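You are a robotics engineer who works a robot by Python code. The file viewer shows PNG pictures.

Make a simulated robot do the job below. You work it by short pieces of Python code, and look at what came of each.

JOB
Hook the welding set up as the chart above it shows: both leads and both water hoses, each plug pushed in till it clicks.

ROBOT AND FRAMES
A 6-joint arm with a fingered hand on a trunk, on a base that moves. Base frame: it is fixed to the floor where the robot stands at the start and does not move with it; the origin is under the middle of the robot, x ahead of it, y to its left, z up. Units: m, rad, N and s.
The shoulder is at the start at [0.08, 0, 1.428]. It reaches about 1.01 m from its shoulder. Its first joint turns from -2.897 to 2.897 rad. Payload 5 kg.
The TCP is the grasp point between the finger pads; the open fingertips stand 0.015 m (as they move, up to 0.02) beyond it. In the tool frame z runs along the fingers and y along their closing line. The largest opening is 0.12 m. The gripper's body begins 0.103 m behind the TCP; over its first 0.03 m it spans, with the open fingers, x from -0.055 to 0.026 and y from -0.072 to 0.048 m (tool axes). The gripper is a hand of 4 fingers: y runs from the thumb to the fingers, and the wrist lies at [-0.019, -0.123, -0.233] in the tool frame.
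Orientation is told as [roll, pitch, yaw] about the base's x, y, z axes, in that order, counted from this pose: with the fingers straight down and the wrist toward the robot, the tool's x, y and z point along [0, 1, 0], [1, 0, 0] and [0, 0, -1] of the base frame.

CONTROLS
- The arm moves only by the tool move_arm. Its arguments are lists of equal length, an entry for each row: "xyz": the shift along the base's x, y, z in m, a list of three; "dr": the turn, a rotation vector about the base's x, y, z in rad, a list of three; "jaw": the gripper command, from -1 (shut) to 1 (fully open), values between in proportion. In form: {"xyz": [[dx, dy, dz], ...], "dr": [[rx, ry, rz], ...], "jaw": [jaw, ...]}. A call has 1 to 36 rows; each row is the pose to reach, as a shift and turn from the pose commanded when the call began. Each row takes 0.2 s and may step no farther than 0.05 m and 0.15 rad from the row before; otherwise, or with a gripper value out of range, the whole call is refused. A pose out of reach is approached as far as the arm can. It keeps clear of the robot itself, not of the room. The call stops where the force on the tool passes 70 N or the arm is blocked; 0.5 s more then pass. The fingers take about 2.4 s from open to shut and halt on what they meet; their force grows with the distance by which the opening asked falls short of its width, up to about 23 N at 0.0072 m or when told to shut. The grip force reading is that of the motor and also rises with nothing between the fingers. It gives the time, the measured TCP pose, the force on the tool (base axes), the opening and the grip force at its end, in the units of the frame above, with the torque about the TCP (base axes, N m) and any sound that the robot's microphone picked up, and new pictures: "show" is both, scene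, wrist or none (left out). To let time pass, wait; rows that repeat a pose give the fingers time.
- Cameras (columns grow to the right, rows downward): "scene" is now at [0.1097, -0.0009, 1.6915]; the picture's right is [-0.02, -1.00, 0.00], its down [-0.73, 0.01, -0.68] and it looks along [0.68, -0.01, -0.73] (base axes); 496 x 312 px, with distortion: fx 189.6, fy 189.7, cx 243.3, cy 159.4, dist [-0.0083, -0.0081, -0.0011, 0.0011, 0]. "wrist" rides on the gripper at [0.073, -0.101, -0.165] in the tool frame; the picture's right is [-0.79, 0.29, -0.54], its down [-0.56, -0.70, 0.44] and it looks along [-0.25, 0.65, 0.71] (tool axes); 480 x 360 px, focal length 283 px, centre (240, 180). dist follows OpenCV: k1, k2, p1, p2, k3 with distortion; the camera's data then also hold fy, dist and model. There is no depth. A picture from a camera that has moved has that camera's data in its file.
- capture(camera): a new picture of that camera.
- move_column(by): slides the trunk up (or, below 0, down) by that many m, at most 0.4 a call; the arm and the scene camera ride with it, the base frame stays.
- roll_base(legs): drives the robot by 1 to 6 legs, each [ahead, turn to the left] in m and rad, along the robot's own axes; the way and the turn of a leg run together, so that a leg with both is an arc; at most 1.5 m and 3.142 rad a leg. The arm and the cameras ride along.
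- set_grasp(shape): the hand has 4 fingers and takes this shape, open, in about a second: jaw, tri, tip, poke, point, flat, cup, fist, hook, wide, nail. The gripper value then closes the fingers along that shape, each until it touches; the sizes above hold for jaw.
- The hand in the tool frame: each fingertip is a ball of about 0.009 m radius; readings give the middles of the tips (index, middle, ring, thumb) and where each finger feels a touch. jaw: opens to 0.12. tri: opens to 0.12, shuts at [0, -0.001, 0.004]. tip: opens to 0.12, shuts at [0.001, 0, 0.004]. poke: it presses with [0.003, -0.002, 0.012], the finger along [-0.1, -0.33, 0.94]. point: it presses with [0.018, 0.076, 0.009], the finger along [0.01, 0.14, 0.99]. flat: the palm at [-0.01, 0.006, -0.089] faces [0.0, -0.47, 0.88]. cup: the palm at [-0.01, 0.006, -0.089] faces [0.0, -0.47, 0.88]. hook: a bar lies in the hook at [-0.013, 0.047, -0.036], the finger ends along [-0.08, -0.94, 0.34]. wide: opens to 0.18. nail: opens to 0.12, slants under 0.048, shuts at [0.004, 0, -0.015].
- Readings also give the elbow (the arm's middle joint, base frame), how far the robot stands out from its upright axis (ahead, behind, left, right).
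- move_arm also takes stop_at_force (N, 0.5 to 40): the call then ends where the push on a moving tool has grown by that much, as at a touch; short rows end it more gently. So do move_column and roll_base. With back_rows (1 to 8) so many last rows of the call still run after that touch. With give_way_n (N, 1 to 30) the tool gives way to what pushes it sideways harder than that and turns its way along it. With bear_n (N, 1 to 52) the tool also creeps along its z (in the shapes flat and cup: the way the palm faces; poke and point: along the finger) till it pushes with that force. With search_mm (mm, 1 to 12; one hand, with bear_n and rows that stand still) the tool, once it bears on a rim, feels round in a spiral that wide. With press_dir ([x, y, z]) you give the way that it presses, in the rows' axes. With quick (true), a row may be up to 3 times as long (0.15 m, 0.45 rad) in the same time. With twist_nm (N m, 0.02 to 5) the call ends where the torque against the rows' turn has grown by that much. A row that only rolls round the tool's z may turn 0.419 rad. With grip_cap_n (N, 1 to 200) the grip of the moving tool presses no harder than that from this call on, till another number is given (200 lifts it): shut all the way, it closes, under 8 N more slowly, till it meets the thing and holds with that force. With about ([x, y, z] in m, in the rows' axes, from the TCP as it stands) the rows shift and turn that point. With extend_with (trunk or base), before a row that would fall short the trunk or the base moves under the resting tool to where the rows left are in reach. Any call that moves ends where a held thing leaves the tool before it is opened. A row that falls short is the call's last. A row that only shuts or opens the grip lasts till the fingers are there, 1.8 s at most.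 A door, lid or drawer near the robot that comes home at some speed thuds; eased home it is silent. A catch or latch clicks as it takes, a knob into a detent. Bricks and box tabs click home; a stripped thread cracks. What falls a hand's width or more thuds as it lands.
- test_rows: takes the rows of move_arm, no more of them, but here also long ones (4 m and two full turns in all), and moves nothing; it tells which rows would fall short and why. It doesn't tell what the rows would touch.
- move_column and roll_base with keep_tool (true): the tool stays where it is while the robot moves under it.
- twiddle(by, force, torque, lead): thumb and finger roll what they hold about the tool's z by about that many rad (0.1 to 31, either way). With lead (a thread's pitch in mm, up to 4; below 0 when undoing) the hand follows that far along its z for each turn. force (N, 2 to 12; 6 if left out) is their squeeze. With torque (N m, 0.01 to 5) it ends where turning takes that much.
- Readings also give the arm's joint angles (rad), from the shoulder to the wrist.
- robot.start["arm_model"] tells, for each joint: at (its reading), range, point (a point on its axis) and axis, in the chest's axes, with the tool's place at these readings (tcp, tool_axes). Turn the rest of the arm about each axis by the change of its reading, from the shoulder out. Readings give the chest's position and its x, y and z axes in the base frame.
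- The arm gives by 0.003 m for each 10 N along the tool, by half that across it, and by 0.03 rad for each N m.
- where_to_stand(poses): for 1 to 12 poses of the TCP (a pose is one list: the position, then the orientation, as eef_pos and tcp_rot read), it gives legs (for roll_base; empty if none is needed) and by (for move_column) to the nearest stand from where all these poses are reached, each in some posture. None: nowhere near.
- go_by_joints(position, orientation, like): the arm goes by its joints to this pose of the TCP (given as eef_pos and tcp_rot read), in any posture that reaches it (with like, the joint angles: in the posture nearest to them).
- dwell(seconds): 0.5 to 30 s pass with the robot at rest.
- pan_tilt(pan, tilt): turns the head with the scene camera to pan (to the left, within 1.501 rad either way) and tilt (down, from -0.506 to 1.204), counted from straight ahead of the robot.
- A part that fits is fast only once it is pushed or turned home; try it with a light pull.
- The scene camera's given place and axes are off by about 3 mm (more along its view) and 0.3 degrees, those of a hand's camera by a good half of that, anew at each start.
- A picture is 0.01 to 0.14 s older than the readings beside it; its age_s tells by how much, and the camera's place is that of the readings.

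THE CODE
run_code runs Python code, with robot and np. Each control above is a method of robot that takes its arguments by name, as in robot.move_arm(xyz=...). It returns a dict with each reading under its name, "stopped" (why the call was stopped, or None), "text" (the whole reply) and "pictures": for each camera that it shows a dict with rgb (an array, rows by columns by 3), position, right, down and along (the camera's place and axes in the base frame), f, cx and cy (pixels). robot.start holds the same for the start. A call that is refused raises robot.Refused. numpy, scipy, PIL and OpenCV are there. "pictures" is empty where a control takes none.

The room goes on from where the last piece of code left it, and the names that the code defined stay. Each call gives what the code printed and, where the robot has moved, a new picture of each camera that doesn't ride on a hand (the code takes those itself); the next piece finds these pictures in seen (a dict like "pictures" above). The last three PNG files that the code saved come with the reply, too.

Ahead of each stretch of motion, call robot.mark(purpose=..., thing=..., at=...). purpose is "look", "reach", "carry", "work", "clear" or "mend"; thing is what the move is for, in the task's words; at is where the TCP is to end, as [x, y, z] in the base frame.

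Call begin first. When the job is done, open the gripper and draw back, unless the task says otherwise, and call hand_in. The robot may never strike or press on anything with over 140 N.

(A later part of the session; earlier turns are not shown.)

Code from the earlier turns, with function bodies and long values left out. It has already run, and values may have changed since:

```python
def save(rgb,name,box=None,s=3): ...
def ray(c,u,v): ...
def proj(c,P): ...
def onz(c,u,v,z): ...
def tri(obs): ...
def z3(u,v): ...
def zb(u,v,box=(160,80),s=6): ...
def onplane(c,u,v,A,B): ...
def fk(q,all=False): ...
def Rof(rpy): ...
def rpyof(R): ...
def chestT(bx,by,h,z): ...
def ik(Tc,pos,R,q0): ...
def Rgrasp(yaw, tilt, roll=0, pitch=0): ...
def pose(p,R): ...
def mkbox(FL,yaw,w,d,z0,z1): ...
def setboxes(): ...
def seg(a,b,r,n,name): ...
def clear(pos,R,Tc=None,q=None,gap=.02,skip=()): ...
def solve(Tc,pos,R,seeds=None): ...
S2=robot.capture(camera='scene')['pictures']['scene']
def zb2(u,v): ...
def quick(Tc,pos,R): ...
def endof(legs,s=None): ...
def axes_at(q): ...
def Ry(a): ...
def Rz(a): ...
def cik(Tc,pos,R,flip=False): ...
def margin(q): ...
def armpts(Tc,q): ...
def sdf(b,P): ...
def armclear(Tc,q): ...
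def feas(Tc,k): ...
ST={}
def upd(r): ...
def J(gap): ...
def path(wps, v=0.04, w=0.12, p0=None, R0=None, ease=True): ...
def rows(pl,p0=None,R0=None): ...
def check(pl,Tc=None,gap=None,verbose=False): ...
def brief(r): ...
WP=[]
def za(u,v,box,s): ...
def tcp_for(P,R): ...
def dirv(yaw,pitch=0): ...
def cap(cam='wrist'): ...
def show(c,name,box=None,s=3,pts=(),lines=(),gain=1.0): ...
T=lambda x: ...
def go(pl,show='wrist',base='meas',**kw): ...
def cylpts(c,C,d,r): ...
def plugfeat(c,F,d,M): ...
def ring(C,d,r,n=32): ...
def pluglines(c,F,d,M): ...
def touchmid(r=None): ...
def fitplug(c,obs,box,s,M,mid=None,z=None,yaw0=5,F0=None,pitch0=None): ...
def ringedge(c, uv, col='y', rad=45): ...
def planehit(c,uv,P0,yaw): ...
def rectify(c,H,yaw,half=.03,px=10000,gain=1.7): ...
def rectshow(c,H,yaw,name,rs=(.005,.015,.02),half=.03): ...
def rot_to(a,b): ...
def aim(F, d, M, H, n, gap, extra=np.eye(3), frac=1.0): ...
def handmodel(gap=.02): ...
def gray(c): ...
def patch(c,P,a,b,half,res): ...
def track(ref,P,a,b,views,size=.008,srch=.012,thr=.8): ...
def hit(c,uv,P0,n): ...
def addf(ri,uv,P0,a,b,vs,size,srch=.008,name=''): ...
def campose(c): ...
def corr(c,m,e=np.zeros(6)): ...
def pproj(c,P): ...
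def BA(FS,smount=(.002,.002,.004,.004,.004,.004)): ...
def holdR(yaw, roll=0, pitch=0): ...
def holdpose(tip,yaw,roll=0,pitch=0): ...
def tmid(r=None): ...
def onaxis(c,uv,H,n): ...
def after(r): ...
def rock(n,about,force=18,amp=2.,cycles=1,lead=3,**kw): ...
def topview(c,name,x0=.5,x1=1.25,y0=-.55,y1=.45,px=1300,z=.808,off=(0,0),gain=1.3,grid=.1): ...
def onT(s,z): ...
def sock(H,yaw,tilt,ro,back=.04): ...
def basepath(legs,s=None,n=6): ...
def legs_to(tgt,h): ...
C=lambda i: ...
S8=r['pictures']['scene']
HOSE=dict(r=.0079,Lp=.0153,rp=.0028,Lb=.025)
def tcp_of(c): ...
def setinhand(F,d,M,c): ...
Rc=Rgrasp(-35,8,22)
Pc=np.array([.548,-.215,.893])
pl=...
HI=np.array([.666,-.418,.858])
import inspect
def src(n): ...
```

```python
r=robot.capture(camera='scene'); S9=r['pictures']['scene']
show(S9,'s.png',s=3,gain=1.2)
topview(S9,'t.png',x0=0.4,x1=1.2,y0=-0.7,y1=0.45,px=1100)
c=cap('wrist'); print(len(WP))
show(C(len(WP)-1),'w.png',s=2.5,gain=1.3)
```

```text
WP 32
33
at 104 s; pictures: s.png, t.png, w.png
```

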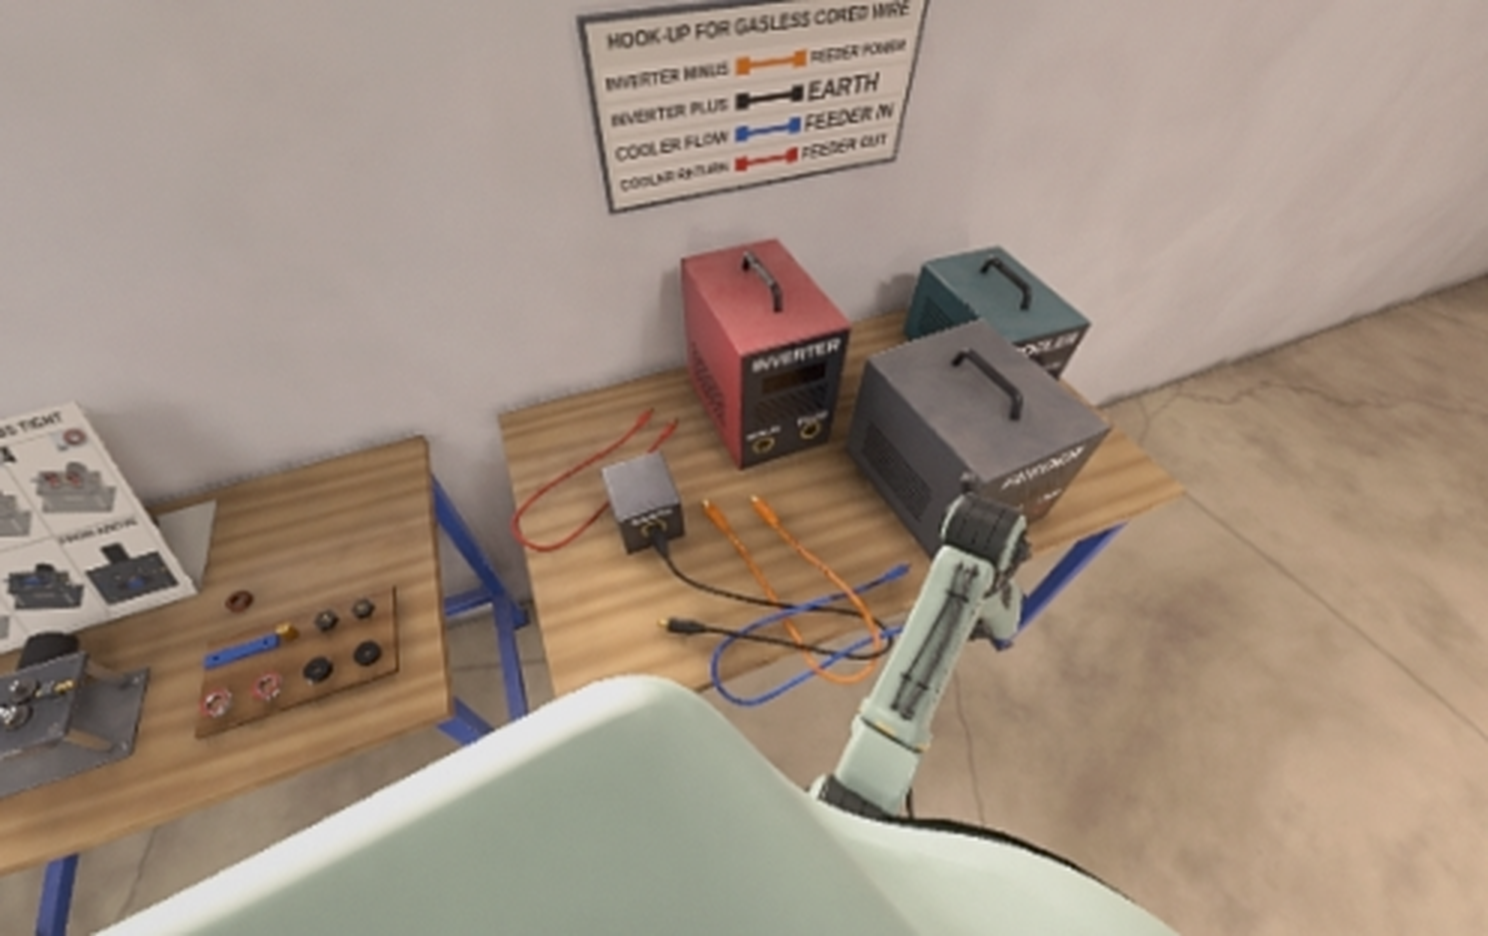

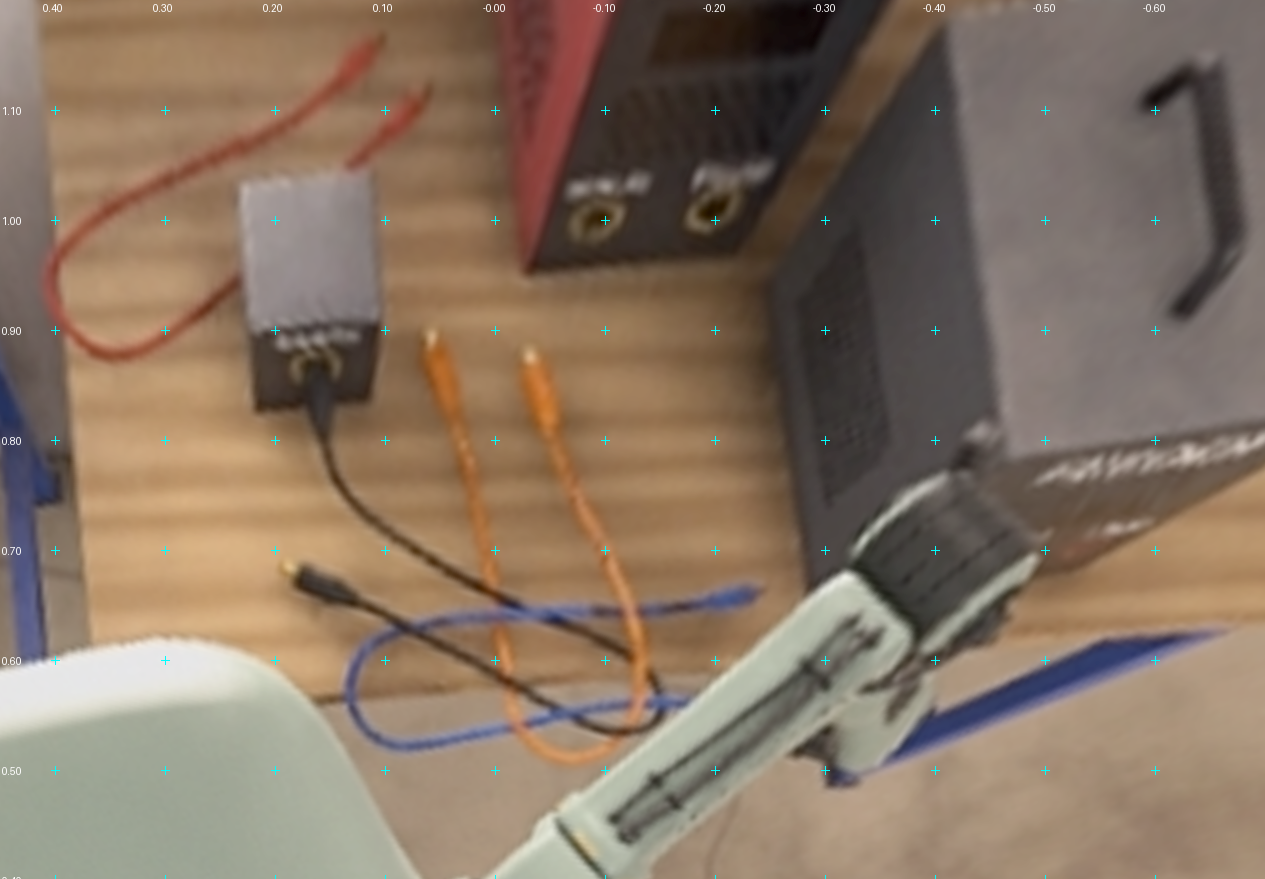

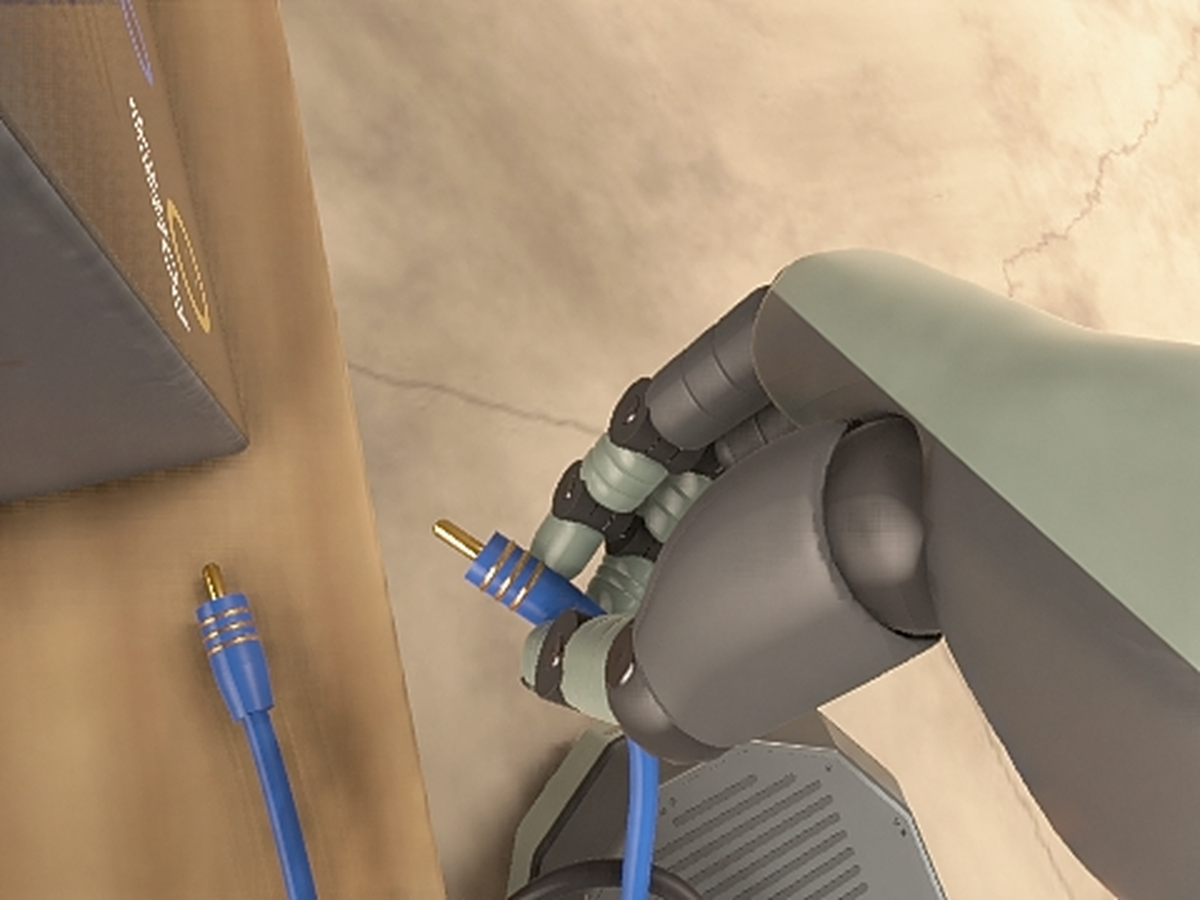

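```python
c=C(32);box=(130,170,250,270)
F,d=fitplug(c,dict(tip=(303,278),fu=(479,298),fl=(391,425)),box,7,HOSE,mid=tmid())
setinhand(F,d,HOSE,c)
show(c,'a.png',box=(150,190,290,290),s=7,lines=pluglines(c,F,d,HOSE),gain=1.2)
w1=[((0.54,-0.30,0.888),Rgrasp(-48,8,12),-1),((0.525,-0.40,0.882),Rgrasp(-48,8,0),-1),((0.525,-0.475,0.878),Rgrasp(-38,8,-6),-1)]
pl=path(w1,v=.03);check(pl,verbose=True)
w2=[((0.55,-0.46,0.872),Rgrasp(-10,9,-14),-1),((0.575,-0.433,0.868),Rgrasp(12,9,-25),-1)]
pl2=path(w2,v=.03,p0=np.array(w1[-1][0]),R0=w1[-1][1]);check(pl2,verbose=True)
print(ST['r']['force'] if 'force' in ST['r'] else ST['r'].keys())
```

```text
F [ 0.5503 -0.2533  0.6344] yaw -94.8 pitch -260.5 sd [0.0035 0.0022 0.0286 4.5926 0.5525] res [ 27.4  17.4 -20.4   1.2  -6.8 -18.3  -0.8   0.4  -0.1]
pinch behind front -0.2586
in hand F [-0.0038  0.1233  0.2272] d [ 0.0338 -0.5019 -0.8643] tilt -87.8 skew 30.1
[ 0.5475 -0.2243  0.8918] [-0.52  0.25  0.    1.81 -0.27 -1.88  1.35] [(0.07, 'cam', 'feed'), (0.135, 'knuck', 'table')]
[ 0.5455 -0.2478  0.8907] [-0.52  0.28  0.    1.75 -0.33 -1.86  1.39] [(0.053, 'cam', 'feed'), (0.139, 'knuck', 'table')]
[ 0.5427 -0.2754  0.8893] [-0.51  0.33  0.    1.67 -0.39 -1.83  1.44] [(0.037, 'cam', 'feed'), (0.142, 'cam', 'feed_h')]
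[ 0.5396 -0.3029  0.8878] [-0.5   0.37  0.    1.58 -0.46 -1.8   1.49] [(0.028, 'cam', 'feed'), (0.122, 'cam', 'feed_h')]
[ 0.535  -0.3303  0.8862] [-0.49  0.41  0.    1.5  -0.51 -1.75  1.48] [(0.023, 'cam', 'feed'), (0.107, 'cam', 'feed_h')]
[ 0.5296 -0.3576  0.8846] [-0.47  0.45  0.    1.42 -0.56 -1.69  1.47] [(0.017, 'cam', 'feed'), (0.094, 'cam', 'feed_h')]
[ 0.5257 -0.385   0.8829] [-0.46  0.49  0.    1.32 -0.61 -1.63  1.48] [(0.01, 'cam', 'feed'), (0.082, 'cam', 'feed_h')]
[ 0.525  -0.4126  0.8813] [-0.45  0.54  0.    1.23 -0.65 -1.56  1.47] [(0.003, 'cam', 'feed'), (0.073, 'cam', 'feed_h')]
[ 0.525  -0.4403  0.8798] [-0.42  0.57  0.    1.14 -0.67 -1.46  1.43] [(-0.0, 'cam', 'feed'), (0.069, 'cam', 'feed_h')]
[ 0.525  -0.4639  0.8786] [-0.41  0.61  0.    1.07 -0.69 -1.37  1.4 ] [(-0.003, 'cam', 'feed'), (0.069, 'cam', 'feed_h')]
[ 0.525 -0.475  0.878] [-0.4   0.62  0.    1.03 -0.7  -1.33  1.38] [(-0.003, 'cam', 'feed'), (0.07, 'cam', 'feed_h')]
rows 11 joint margin 0.13 at 0 clear (-0.003, 'cam', 'feed') at 9 max dq 0.10 end q [-0.4   0.62  0.    1.03 -0.7  -1.33  1.38]
[ 0.527  -0.4744  0.8774] [-0.4   0.6   0.    1.06 -0.69 -1.3   1.35] [(-0.004, 'cam', 'feed'), (0.069, 'cam', 'feed_h')]
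[ 0.5313 -0.4726  0.8762] [-0.4   0.56  0.    1.12 -0.68 -1.25  1.27] [(-0.006, 'cam', 'feed'), (0.071, 'cam', 'feed_h')]
[ 0.5366 -0.4696  0.8749] [-0.39  0.51  0.    1.18 -0.66 -1.17  1.18] [(-0.006, 'cam', 'feed'), (0.078, 'cam', 'feed_h')]
[ 0.5421 -0.4659  0.8736] [-0.39  0.47  0.    1.23 -0.63 -1.1   1.09] [(-0.004, 'cam', 'feed'), (0.089, 'cam', 'feed_h')]
[ 0.5478 -0.4617  0.8724] [-0.38  0.43  0.    1.28 -0.59 -1.02  0.99] [(-0.0, 'cam', 'feed'), (0.103, 'cam', 'feed_h')]
[ 0.5538 -0.4569  0.8713] [-0.37  0.39  0.    1.32 -0.55 -0.93  0.9 ] [(0.005, 'cam', 'feed'), (0.12, 'cam', 'feed_h')]
[ 0.56   -0.4507  0.8702] [-0.36  0.35  0.    1.35 -0.51 -0.83  0.81] [(0.011, 'cam', 'feed'), (0.127, 'knuck', 'table')]
[ 0.5665 -0.4434  0.8692] [-0.35  0.31  0.    1.38 -0.45 -0.73  0.7 ] [(0.024, 'cam', 'feed'), (0.123, 'knuck', 'table')]
[ 0.5722 -0.4364  0.8684] [-0.34  0.28  0.    1.4  -0.37 -0.65  0.6 ] [(0.038, 'cam', 'feed'), (0.12, 'knuck', 'table')]
[ 0.575 -0.433  0.868] [-0.34  0.26  0.    1.41 -0.33 -0.61  0.54] [(0.045, 'cam', 'feed'), (0.119, 'knuck', 'table')]
rows 10 joint margin 0.70 at 0 clear (-0.006, 'cam', 'feed') at 1 max dq 0.11 end q [-0.34  0.26  0.    1.41 -0.33 -0.61  0.54]
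[1.1, 3.3, -1.8]
at 104 s; pictures: a.png
```

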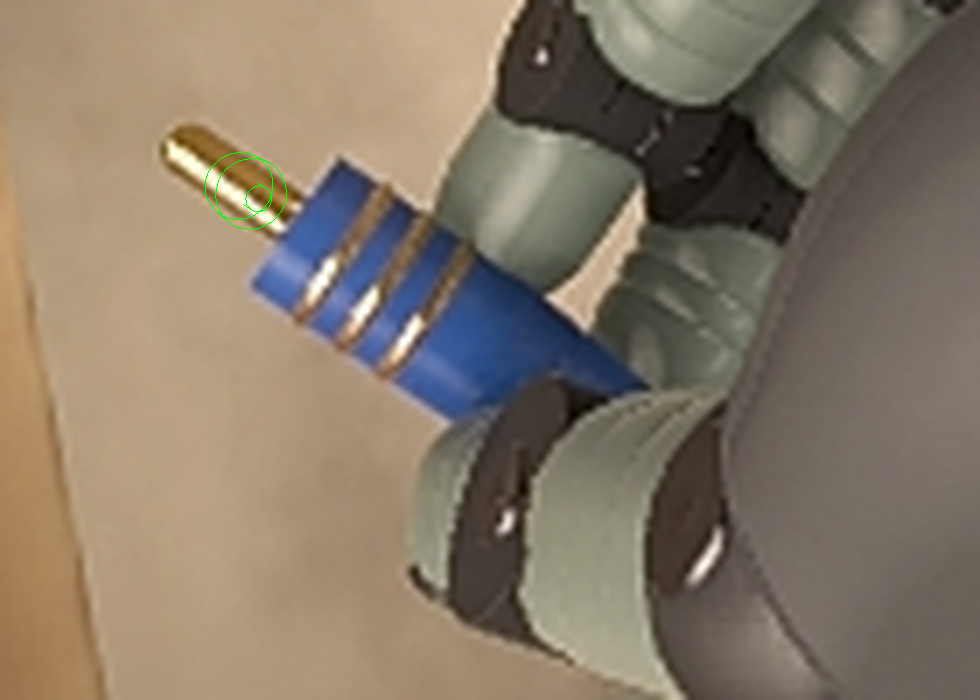

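```python
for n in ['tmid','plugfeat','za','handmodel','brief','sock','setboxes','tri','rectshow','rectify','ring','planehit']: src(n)
c=C(32);box=(150,190,290,290)
F,d=fitplug(c,dict(tip=(166,140),fu=(340,160),fl=(252,287)),box,7,HOSE,mid=tmid(),yaw0=-40,pitch0=(0,3))
setinhand(F,d,HOSE,c)
show(c,'a.png',box=box,s=7,lines=pluglines(c,F,d,HOSE),gain=1.2)
print(ST['r']['text'])
```

```text
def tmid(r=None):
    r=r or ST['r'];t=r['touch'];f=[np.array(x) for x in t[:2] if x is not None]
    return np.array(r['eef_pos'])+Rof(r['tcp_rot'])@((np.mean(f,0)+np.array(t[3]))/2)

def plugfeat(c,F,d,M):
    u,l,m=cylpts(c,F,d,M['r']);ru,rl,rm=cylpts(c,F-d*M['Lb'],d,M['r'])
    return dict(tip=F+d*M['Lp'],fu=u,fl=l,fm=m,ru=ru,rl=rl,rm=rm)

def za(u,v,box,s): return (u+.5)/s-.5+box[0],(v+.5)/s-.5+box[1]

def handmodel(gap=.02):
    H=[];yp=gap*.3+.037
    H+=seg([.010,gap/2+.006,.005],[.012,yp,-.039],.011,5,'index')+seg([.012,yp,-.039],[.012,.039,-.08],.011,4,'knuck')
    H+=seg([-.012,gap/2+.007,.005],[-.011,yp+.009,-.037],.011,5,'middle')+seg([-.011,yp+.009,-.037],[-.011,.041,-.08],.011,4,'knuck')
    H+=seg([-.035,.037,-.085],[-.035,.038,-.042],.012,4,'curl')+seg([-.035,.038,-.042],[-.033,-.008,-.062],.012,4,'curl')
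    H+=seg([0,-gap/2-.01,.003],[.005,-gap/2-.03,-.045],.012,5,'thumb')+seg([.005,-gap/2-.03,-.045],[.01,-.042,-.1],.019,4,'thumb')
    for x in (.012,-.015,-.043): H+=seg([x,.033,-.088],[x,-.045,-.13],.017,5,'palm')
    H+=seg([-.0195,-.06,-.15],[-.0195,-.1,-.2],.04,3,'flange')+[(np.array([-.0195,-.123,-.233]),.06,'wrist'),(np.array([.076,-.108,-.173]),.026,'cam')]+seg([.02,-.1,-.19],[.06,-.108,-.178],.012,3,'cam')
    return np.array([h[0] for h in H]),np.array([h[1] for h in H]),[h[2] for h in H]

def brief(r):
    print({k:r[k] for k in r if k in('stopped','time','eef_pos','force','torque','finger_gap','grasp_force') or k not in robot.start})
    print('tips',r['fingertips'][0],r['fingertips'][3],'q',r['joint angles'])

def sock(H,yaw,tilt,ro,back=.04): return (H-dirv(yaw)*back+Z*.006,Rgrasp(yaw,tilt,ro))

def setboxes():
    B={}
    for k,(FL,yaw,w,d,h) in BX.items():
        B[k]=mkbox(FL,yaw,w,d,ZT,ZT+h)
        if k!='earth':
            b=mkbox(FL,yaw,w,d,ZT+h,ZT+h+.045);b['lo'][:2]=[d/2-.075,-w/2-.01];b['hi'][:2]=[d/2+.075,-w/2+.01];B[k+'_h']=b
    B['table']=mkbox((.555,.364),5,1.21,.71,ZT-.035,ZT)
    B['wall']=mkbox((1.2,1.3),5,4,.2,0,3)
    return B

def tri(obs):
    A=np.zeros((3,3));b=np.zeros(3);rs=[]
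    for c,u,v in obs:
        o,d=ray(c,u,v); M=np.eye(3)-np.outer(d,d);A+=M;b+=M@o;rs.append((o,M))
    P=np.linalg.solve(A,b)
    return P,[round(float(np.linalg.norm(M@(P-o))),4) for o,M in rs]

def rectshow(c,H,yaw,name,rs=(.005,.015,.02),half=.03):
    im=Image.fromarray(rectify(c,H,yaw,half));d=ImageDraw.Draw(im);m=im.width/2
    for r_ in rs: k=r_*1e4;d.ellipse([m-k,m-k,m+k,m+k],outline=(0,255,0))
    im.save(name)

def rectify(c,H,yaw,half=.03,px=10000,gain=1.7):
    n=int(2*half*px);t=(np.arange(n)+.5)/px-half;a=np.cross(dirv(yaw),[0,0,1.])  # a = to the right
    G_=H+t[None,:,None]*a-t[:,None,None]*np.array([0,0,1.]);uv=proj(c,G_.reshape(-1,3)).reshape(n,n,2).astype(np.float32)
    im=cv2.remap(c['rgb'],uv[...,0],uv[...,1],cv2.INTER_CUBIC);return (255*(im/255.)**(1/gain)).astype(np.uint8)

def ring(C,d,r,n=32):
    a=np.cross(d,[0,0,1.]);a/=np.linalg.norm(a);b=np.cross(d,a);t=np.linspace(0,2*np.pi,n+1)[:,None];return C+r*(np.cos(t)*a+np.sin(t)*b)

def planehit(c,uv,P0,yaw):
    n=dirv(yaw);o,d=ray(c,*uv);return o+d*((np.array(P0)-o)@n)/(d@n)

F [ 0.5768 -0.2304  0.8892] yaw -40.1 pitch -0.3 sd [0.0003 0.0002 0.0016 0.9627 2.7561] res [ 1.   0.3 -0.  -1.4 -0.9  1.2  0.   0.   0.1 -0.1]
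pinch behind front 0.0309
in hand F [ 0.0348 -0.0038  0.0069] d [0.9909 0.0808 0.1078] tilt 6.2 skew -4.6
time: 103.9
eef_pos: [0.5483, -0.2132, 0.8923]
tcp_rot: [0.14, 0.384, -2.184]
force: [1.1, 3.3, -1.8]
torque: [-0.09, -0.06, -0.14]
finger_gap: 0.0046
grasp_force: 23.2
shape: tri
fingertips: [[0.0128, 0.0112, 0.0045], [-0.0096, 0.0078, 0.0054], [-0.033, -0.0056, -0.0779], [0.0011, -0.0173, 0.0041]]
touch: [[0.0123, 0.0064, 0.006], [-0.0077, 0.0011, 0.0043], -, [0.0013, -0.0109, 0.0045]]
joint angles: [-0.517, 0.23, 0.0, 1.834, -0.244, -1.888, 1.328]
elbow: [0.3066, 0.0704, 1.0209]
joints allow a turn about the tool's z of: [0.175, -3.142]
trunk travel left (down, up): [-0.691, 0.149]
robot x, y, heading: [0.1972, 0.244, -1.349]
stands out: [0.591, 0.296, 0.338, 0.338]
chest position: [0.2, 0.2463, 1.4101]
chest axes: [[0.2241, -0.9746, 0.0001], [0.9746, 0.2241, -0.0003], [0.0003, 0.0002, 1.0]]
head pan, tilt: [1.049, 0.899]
at 104 s; pictures: a.png
```

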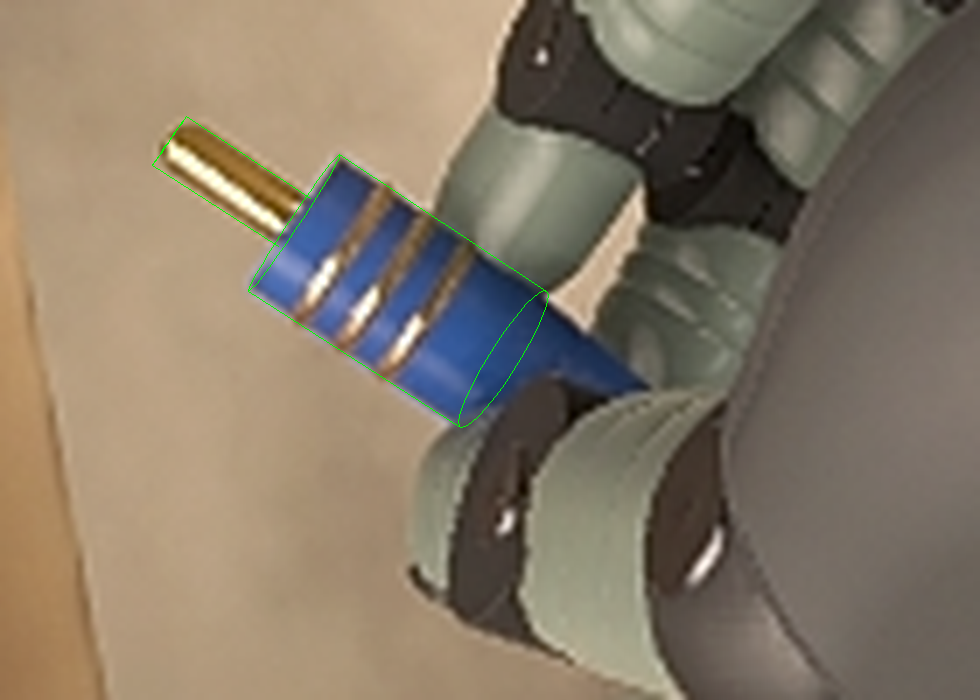

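```python
w1=[((0.535,-0.31,0.888),Rgrasp(-48,6,18),-1),((0.518,-0.41,0.882),Rgrasp(-48,6,15),-1),((0.512,-0.475,0.878),Rgrasp(-34,6,8),-1)]
pl=path(w1,v=.025);check(pl)
w2=[((0.522,-0.462,0.872),Rgrasp(-8,6,-6),-1),((0.55,-0.437,0.866),Rgrasp(13,6,-22),-1)]
pl2=path(w2,v=.03,p0=np.array(w1[-1][0]),R0=w1[-1][1]);check(pl2)
pre=holdpose(HI-dirv(8.8)*.05,8.8,-25);print(pre[0])
robot.mark(purpose='carry',thing='blue hose plug to FEEDER IN',at=[0.632,-0.42,0.865])
r=go(pl,stop_at_force=None) if False else go(pl)
r=robot.capture(camera='scene'); S9=r['pictures']['scene']
topview(S9,'t.png',x0=0.4,x1=1.2,y0=-0.7,y1=0.45,px=1000)
```

```text
rows 13 joint margin 0.12 at 0 clear (0.042, 'cam', 'feed') at 3 max dq 0.09 end q [-0.29  0.67  0.    1.03 -0.41 -1.4   1.16]
rows 10 joint margin 0.63 at 0 clear (0.031, 'cam', 'feed') at 4 max dq 0.11 end q [-0.3   0.27  0.    1.43 -0.27 -0.69  0.43]
[ 0.5684 -0.4379  0.8637]
{'stopped': 'stopped in row 6: the held thing left the tool; the commanded pose is now the measured one', 'time': 105.4, 'eef_pos': [0.5378, -0.2904, 0.8903], 'force': [0.2, 0.9, -0.2], 'torque': [-0.03, 0.03, 0.02], 'finger_gap': 0.0, 'grasp_force': 14.9, "joints allow a turn about the tool's z of": [0.349, -4.014], 'stopped in row 6': 'the held thing left the tool; the commanded pose is now the measured one'}
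tips [0.011, 0.0057, 0.005] [0.0008, -0.0074, 0.0029] q [-0.445, 0.375, 0.0, 1.611, -0.314, -1.852, 1.403]
err [0.0258 0.1846 0.0123] [  8.5683  -7.0527 -11.2876]
WP 33
at 106 s; pictures: scene, w.png, t.png
```

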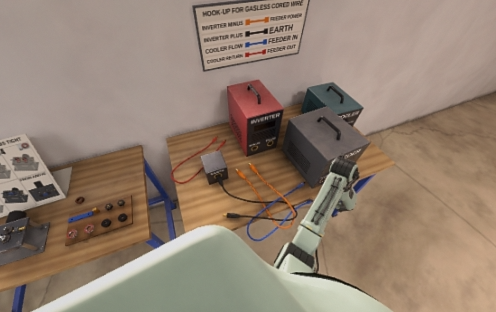

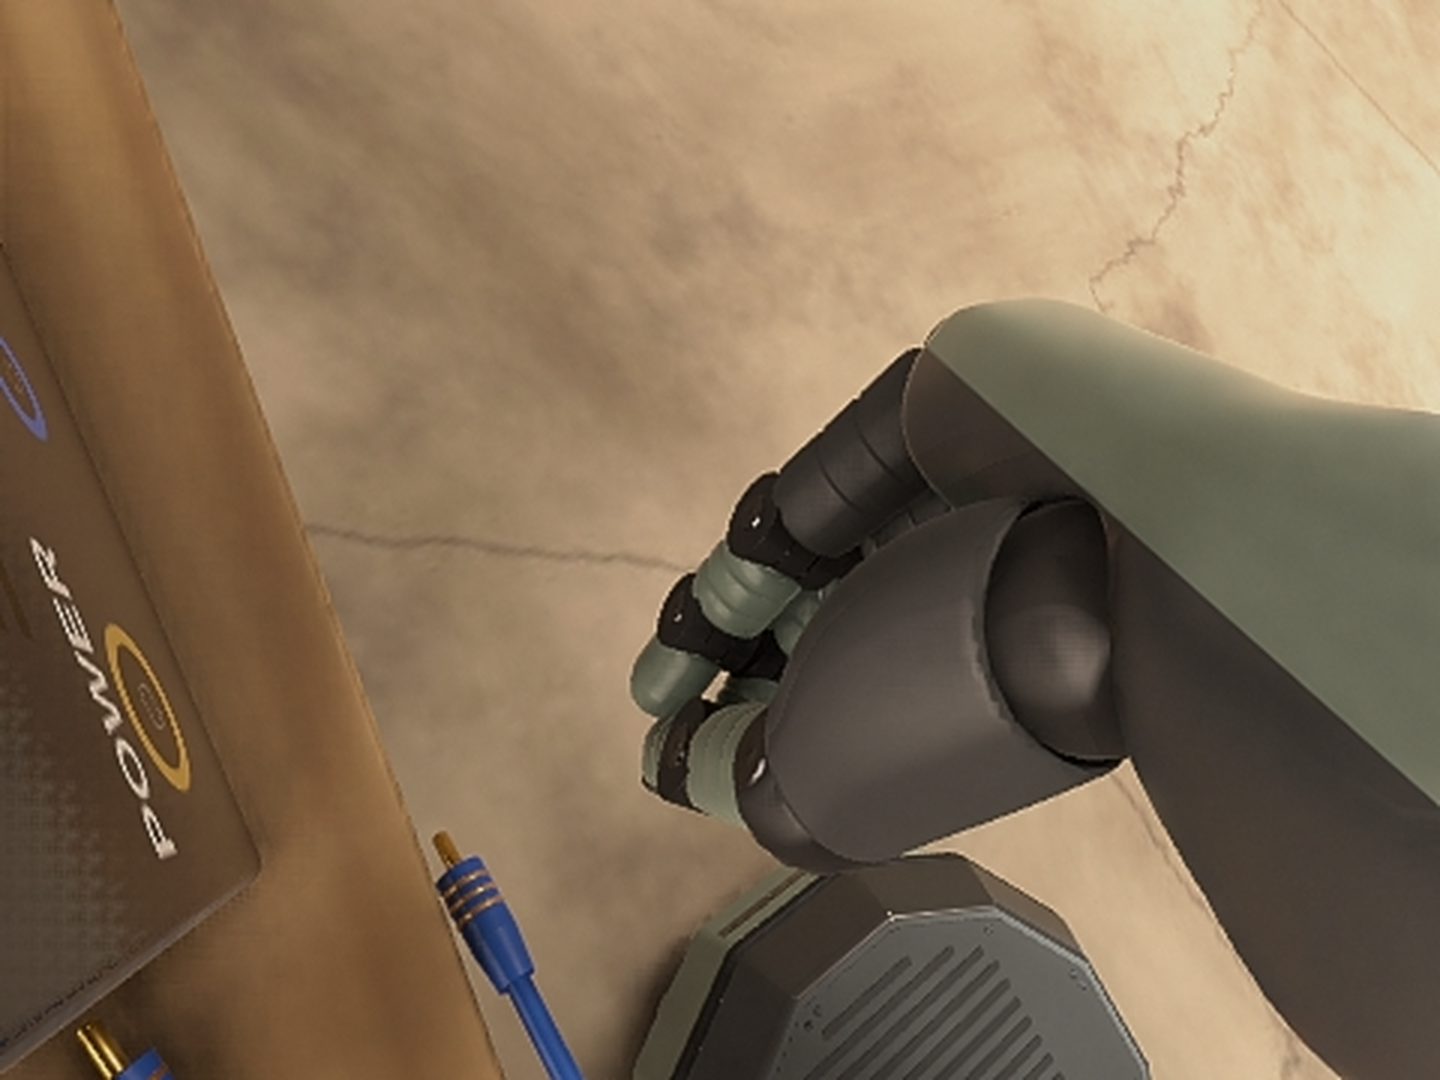

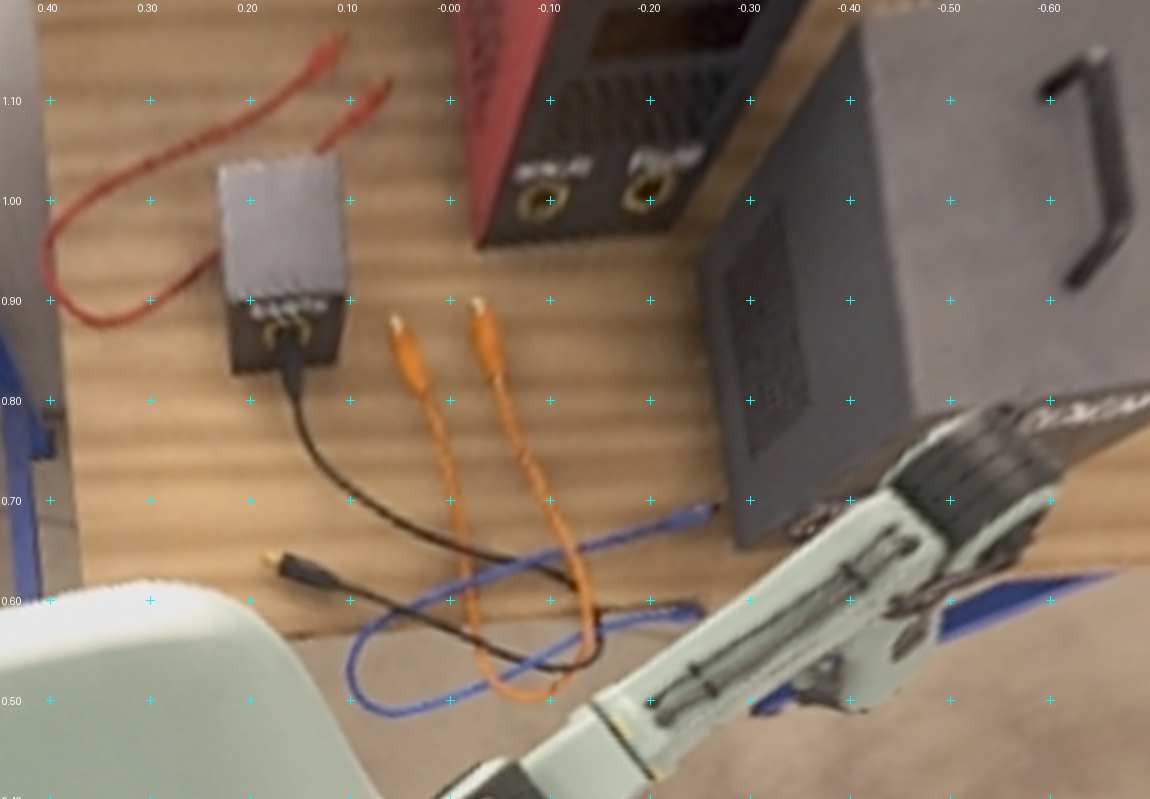

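```python
c=cap('wrist');c=C(len(WP)-1)
show(c,'a.png',box=(120,260,220,360),s=8,gain=1.3)
show(S9,'b.png',box=(220,165,340,250),s=10,gain=1.2)
show(c,'c.png',box=(0,90,110,310),s=5,gain=1.5)
```

```text
WP 34
at 106 s; pictures: a.png, b.png, c.png
```

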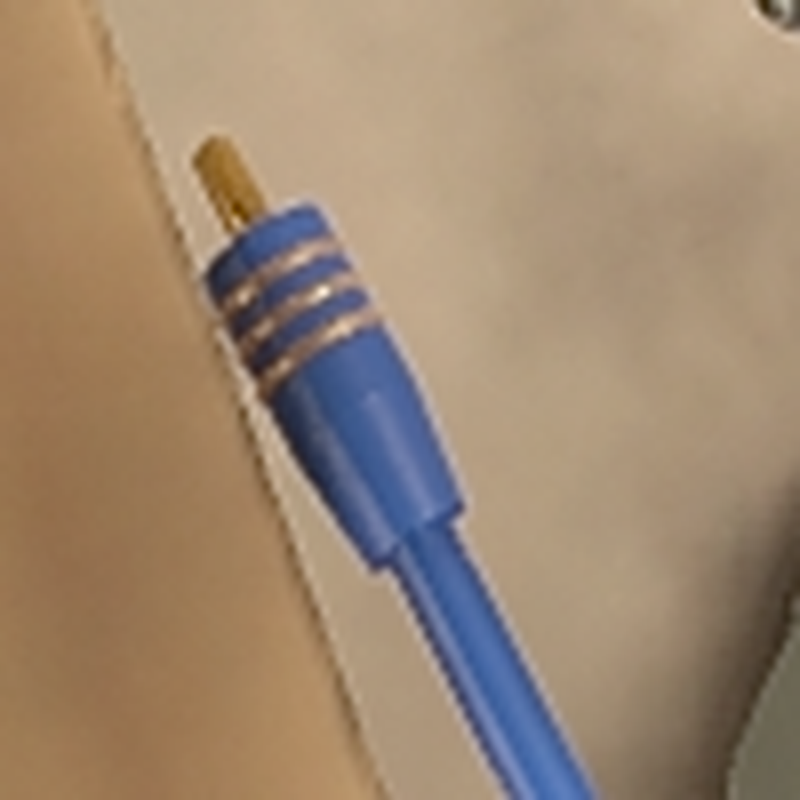

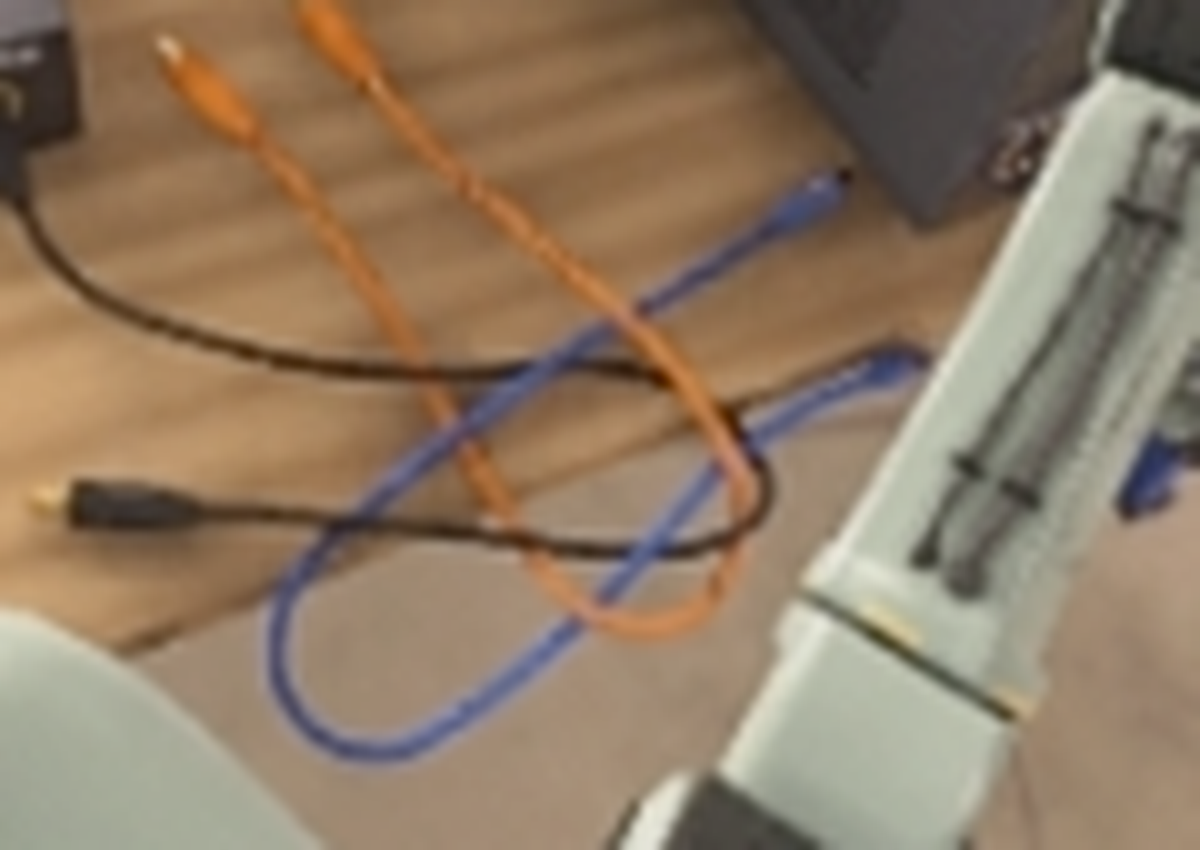

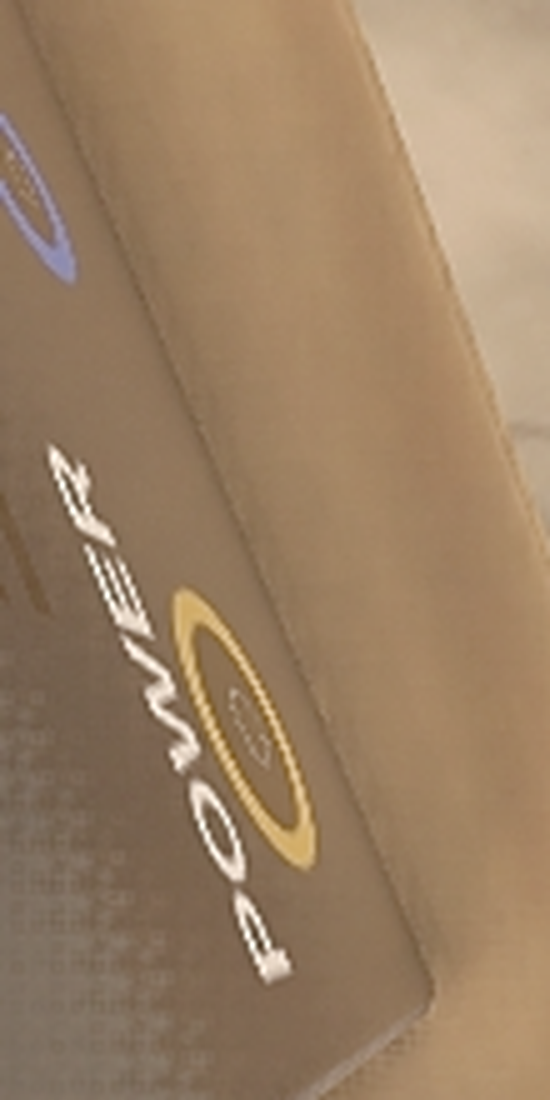

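```python
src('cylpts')
box=(120,260,220,360)
c=C(34)
for o in [dict(tip=(208,143),fu=(322,208),fl=(204,276),ru=(404,343),rl=(283,425))]:
    F,d=fitplug(c,o,box,8,HOSE,F0=np.array([.59,-.25,.82]),yaw0=-88)
    F,d=fitplug(c,{k:o[k] for k in('tip','fu','fl')},box,8,HOSE,F0=np.array([.59,-.25,.82]),yaw0=-88)
sb=(220,165,340,250)
for a,b in [((335,385),(885,367)),((420,545),(850,381)),((520,740),(800,405))]:
    print(tri([(c,*za(*a,box,8)),(S9,*za(*b,sb,10))]))
show(C(32),'c.png',box=(30,0,130,150),s=6,gain=1.5)
```

```text
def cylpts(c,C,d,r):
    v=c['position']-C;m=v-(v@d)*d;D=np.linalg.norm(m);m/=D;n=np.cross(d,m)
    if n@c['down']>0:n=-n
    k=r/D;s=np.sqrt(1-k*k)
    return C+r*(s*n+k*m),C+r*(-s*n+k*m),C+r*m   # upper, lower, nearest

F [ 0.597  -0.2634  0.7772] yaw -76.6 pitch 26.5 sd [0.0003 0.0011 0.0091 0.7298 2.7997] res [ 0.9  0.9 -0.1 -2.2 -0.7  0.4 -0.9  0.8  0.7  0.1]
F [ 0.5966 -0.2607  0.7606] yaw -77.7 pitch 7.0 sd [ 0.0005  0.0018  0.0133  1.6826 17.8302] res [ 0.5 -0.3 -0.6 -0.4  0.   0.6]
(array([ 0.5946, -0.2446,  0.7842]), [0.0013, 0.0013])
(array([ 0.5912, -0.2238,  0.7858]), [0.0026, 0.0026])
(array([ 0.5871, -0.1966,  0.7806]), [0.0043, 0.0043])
at 106 s; pictures: c.png
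```

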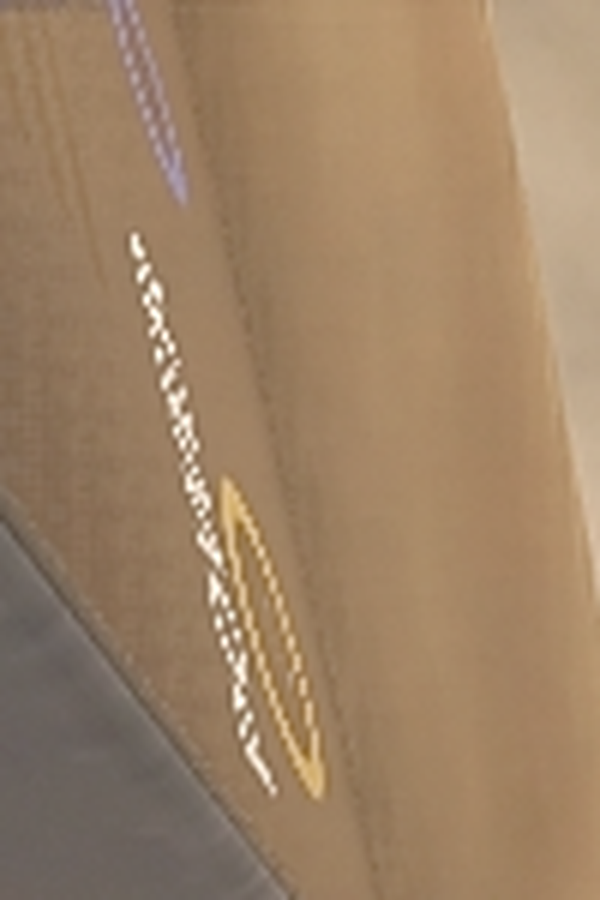

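```python
Tc=ST['Tc']
for ro in (60,70,80,90):
    R=Rgrasp(-78,5,ro)
    for p in [(0.54,-0.243,0.79),(0.592,-0.236,0.782)]:
        q=cik(Tc,p,R);print(ro,p,q.round(2),round(margin(q),2),clear(np.array(p),R,Tc,q,gap=.034))
for p,R in [((0.565,-0.28,0.80),Rgrasp(-85,5,65)),((0.56,-0.36,0.82),Rgrasp(-88,5,45)),((0.555,-0.44,0.835),Rgrasp(-88,5,35)),((0.55,-0.50,0.845),Rgrasp(-88,5,30)),((0.535,-0.50,0.86),Rgrasp(-50,5,18)),((0.522,-0.462,0.872),Rgrasp(-8,6,-6))]:
    q=cik(Tc,p,R);print(p,q.round(2),round(margin(q),2),clear(np.array(p),R,Tc,q))
# sockets
b34=(0,90,110,310);b32=(30,0,130,150)
print('POWER',tri([(C(34),*za(246,728,b34,5)),(C(32),*za(272,638,b32,6))]))
print('POWER z.858',onz(C(34),*za(246,728,b34,5),.858),onz(C(32),*za(272,638,b32,6),.858))
print('IN',onz(C(34),*za(20,172,b34,5),.858),onz(C(32),*za(147,75,b32,6),.858))
print('edge',[onz(C(34),*za(*p,box,8),.8) for p in [(95,0),(185,265),(385,795)]],onz(C(34),*za(352,5,b34,5),.8))
```

```text
60 (0.54, -0.243, 0.79) [-0.19  0.15  0.    1.53  0.37 -1.52  1.86] 0.48 [(0.091, 'thumb', 'feed'), (0.109, 'curl', 'table')]
60 (0.592, -0.236, 0.782) [-0.3   0.19  0.    1.45  0.36 -1.45  1.95] 0.56 [(0.056, 'thumb', 'feed'), (0.057, 'curl', 'table')]
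70 (0.54, -0.243, 0.79) [-0.11  0.14  0.    1.47  0.56 -1.46  1.75] 0.55 [(0.094, 'thumb', 'feed'), (0.109, 'knuck', 'table')]
70 (0.592, -0.236, 0.782) [-0.23  0.17  0.    1.39  0.55 -1.37  1.83] 0.64 [(0.057, 'curl', 'table'), (0.058, 'thumb', 'feed')]
80 (0.54, -0.243, 0.79) [-0.04  0.14  0.    1.36  0.75 -1.41  1.62] 0.59 [(0.097, 'thumb', 'feed'), (0.104, 'knuck', 'table')]
80 (0.592, -0.236, 0.782) [-0.16  0.17  0.    1.3   0.75 -1.31  1.69] 0.7 [(0.054, 'curl', 'table'), (0.06, 'thumb', 'feed')]
90 (0.54, -0.243, 0.79) [ 0.02  0.16  0.    1.22  0.94 -1.39  1.47] 0.62 [(0.098, 'knuck', 'table'), (0.101, 'index', 'feed')]
90 (0.592, -0.236, 0.782) [-0.1   0.19  0.    1.16  0.96 -1.28  1.51] 0.73 [(0.05, 'curl', 'table'), (0.062, 'thumb', 'feed')]
(0.565, -0.28, 0.8) [-0.19  0.21  0.    1.44  0.44 -1.43  1.96] 0.58 [(0.059, 'thumb', 'feed'), (0.085, 'curl', 'table')]
(0.56, -0.36, 0.82) [-0.27  0.47  0.    1.23  0.09 -1.58  2.09] 0.43 [(0.068, 'thumb', 'feed'), (0.098, 'curl', 'table')]
(0.555, -0.44, 0.835) [-0.26  0.76  0.    0.78 -0.06 -1.5   2.08] 0.51 [(0.083, 'thumb', 'feed'), (0.115, 'curl', 'table')]
Traceback (most recent call last):
  File "code86", line 7, in <module>
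    q=cik(Tc,p,R);print(p,q.round(2),round(margin(q),2),clear(np.array(p),R,Tc,q))
                          ^^^^^^^
AttributeError: 'NoneType' object has no attribute 'round'
at 106 s; pictures: none, as the robot has not moved
```

```python
b34=(0,90,110,310);b32=(30,0,130,150)
print('POWER',tri([(C(34),*za(246,728,b34,5)),(C(32),*za(272,638,b32,6))]))
print('POWER z.858',onz(C(34),*za(246,728,b34,5),.858),onz(C(32),*za(272,638,b32,6),.858))
print('IN',onz(C(34),*za(20,172,b34,5),.858),onz(C(32),*za(147,75,b32,6),.858))
print('edge',[onz(C(34),*za(*p,box,8),.8) for p in [(95,0),(185,265),(385,795)]],onz(C(34),*za(352,5,b34,5),.8))
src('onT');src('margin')
PS=[((0.54,-0.243,0.79),Rgrasp(-78,5,80)),((0.592,-0.236,0.782),Rgrasp(-78,5,80)),((0.56,-0.36,0.82),Rgrasp(-88,5,45)),((0.55,-0.50,0.845),Rgrasp(-85,5,30)),((0.535,-0.50,0.86),Rgrasp(-50,5,18)),((0.522,-0.462,0.872),Rgrasp(-8,6,-6)),((0.56,-0.437,0.866),Rgrasp(8.8,6,-25)),((0.645,-0.422,0.865),Rgrasp(8.8,6,-25)),
((0.835,-0.04,0.82),Rgrasp(12,12,-8)),((0.53,-0.35,0.87),Rgrasp(8.8,12,-10)),((0.62,-0.338,0.865),Rgrasp(8.8,12,-10)),((0.83,0.035,0.82),Rgrasp(20,12,-8)),((0.92,-0.073,0.865),Rgrasp(5,12,-5))]
for s in (-.25,-.2,-.15,-.1,-.05,0):
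  for z in (1.3,1.35,1.41):
    T=onT(s,z);print(s,z,[round(margin(cik(T,p,R)),2) for p,R in PS])
```

```text
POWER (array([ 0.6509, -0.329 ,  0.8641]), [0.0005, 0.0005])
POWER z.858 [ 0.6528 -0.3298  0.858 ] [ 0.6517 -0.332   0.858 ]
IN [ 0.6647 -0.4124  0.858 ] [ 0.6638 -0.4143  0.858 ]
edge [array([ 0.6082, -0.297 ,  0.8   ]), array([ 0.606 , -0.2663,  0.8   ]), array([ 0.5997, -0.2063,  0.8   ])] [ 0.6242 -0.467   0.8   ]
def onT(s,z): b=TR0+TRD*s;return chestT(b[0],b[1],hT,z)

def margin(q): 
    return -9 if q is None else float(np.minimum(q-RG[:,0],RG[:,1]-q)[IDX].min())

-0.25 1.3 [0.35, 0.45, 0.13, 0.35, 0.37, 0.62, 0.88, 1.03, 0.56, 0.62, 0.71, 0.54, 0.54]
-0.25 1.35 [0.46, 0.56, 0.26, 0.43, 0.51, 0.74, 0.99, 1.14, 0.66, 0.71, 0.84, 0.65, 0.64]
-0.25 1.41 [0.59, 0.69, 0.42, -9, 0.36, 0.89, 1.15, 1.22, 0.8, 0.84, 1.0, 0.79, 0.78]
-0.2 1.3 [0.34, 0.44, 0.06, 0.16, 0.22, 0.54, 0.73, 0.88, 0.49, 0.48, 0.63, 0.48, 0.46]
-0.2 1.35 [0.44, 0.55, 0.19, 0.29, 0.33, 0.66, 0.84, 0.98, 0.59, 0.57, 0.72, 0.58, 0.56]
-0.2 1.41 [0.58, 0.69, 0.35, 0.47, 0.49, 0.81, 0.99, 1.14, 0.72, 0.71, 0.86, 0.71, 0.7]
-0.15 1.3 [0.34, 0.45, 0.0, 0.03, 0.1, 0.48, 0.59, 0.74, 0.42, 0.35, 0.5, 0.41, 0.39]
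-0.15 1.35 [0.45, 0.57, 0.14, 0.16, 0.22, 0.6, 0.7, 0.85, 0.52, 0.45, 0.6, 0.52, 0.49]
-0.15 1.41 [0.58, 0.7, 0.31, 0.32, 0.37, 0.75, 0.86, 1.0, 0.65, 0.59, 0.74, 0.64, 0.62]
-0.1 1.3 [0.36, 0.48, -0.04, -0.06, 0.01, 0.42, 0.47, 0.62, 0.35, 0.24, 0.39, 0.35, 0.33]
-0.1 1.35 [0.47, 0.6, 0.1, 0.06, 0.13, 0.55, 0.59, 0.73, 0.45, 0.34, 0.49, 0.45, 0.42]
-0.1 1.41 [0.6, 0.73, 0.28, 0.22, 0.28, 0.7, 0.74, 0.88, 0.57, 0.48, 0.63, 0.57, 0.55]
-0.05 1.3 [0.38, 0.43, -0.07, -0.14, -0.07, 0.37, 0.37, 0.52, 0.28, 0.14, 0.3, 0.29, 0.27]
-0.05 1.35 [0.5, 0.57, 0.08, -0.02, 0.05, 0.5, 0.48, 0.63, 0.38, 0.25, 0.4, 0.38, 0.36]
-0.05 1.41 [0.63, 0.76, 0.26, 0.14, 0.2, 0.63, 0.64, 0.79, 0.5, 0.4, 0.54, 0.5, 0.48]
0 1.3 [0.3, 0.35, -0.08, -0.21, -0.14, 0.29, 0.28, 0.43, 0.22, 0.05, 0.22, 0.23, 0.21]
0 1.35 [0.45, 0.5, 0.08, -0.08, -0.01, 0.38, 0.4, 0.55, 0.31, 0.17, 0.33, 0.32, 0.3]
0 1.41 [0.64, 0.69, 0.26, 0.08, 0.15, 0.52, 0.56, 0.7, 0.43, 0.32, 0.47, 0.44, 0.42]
at 106 s; pictures: none, as the robot has not moved
```

```python
robot.mark(purpose='mend',thing='blue hose plug that slipped: take it again',at=[0.592,-0.236,0.782])
r=robot.move_column(by=-0.06);upd(r);brief(r)
ST['jaw']=-1.
pl=path([((0.535,-0.262,0.80),Rgrasp(-65,5,55),J(.034)),((0.545,-0.246,0.79),Rgrasp(-78,5,82),J(.034))],v=.035,w=.13);check(pl)
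r=go(pl)
```

```text
{'stopped': None, 'time': 106.8, 'eef_pos': [0.5379, -0.2914, 0.8305], 'force': [0.8, 0.8, 0.1], 'torque': [0.01, 0.04, -0.02], 'finger_gap': 0.0, 'grasp_force': 22.8}
tips [0.0107, 0.0049, 0.0041] [0.0002, -0.0045, 0.002] q [-0.445, 0.375, 0.0, 1.611, -0.312, -1.855, 1.401]
rows 11 joint margin 0.15 at 1 clear (0.022, 'cam', 'feed') at 0 max dq 0.12 end q [-0.04  0.13  0.    1.53  0.78 -1.53  1.72]
{'stopped': None, 'time': 109.4, 'eef_pos': [0.5444, -0.2452, 0.7892], 'force': [-0.4, -0.5, 0.0], 'torque': [0.01, -0.02, 0.02], 'finger_gap': 0.0343, 'grasp_force': 0.0, "joints allow a turn about the tool's z of": [1.396, -2.443]}
tips [0.0112, 0.0267, 0.0046] [-0.0003, -0.0264, 0.0034] q [-0.035, 0.133, 0.0, 1.525, 0.775, -1.527, 1.719]
err [-0.0006  0.0008 -0.0008] [-0.1554  0.1515  0.2616]
WP 35
at 109 s; pictures: scene, w.png
```

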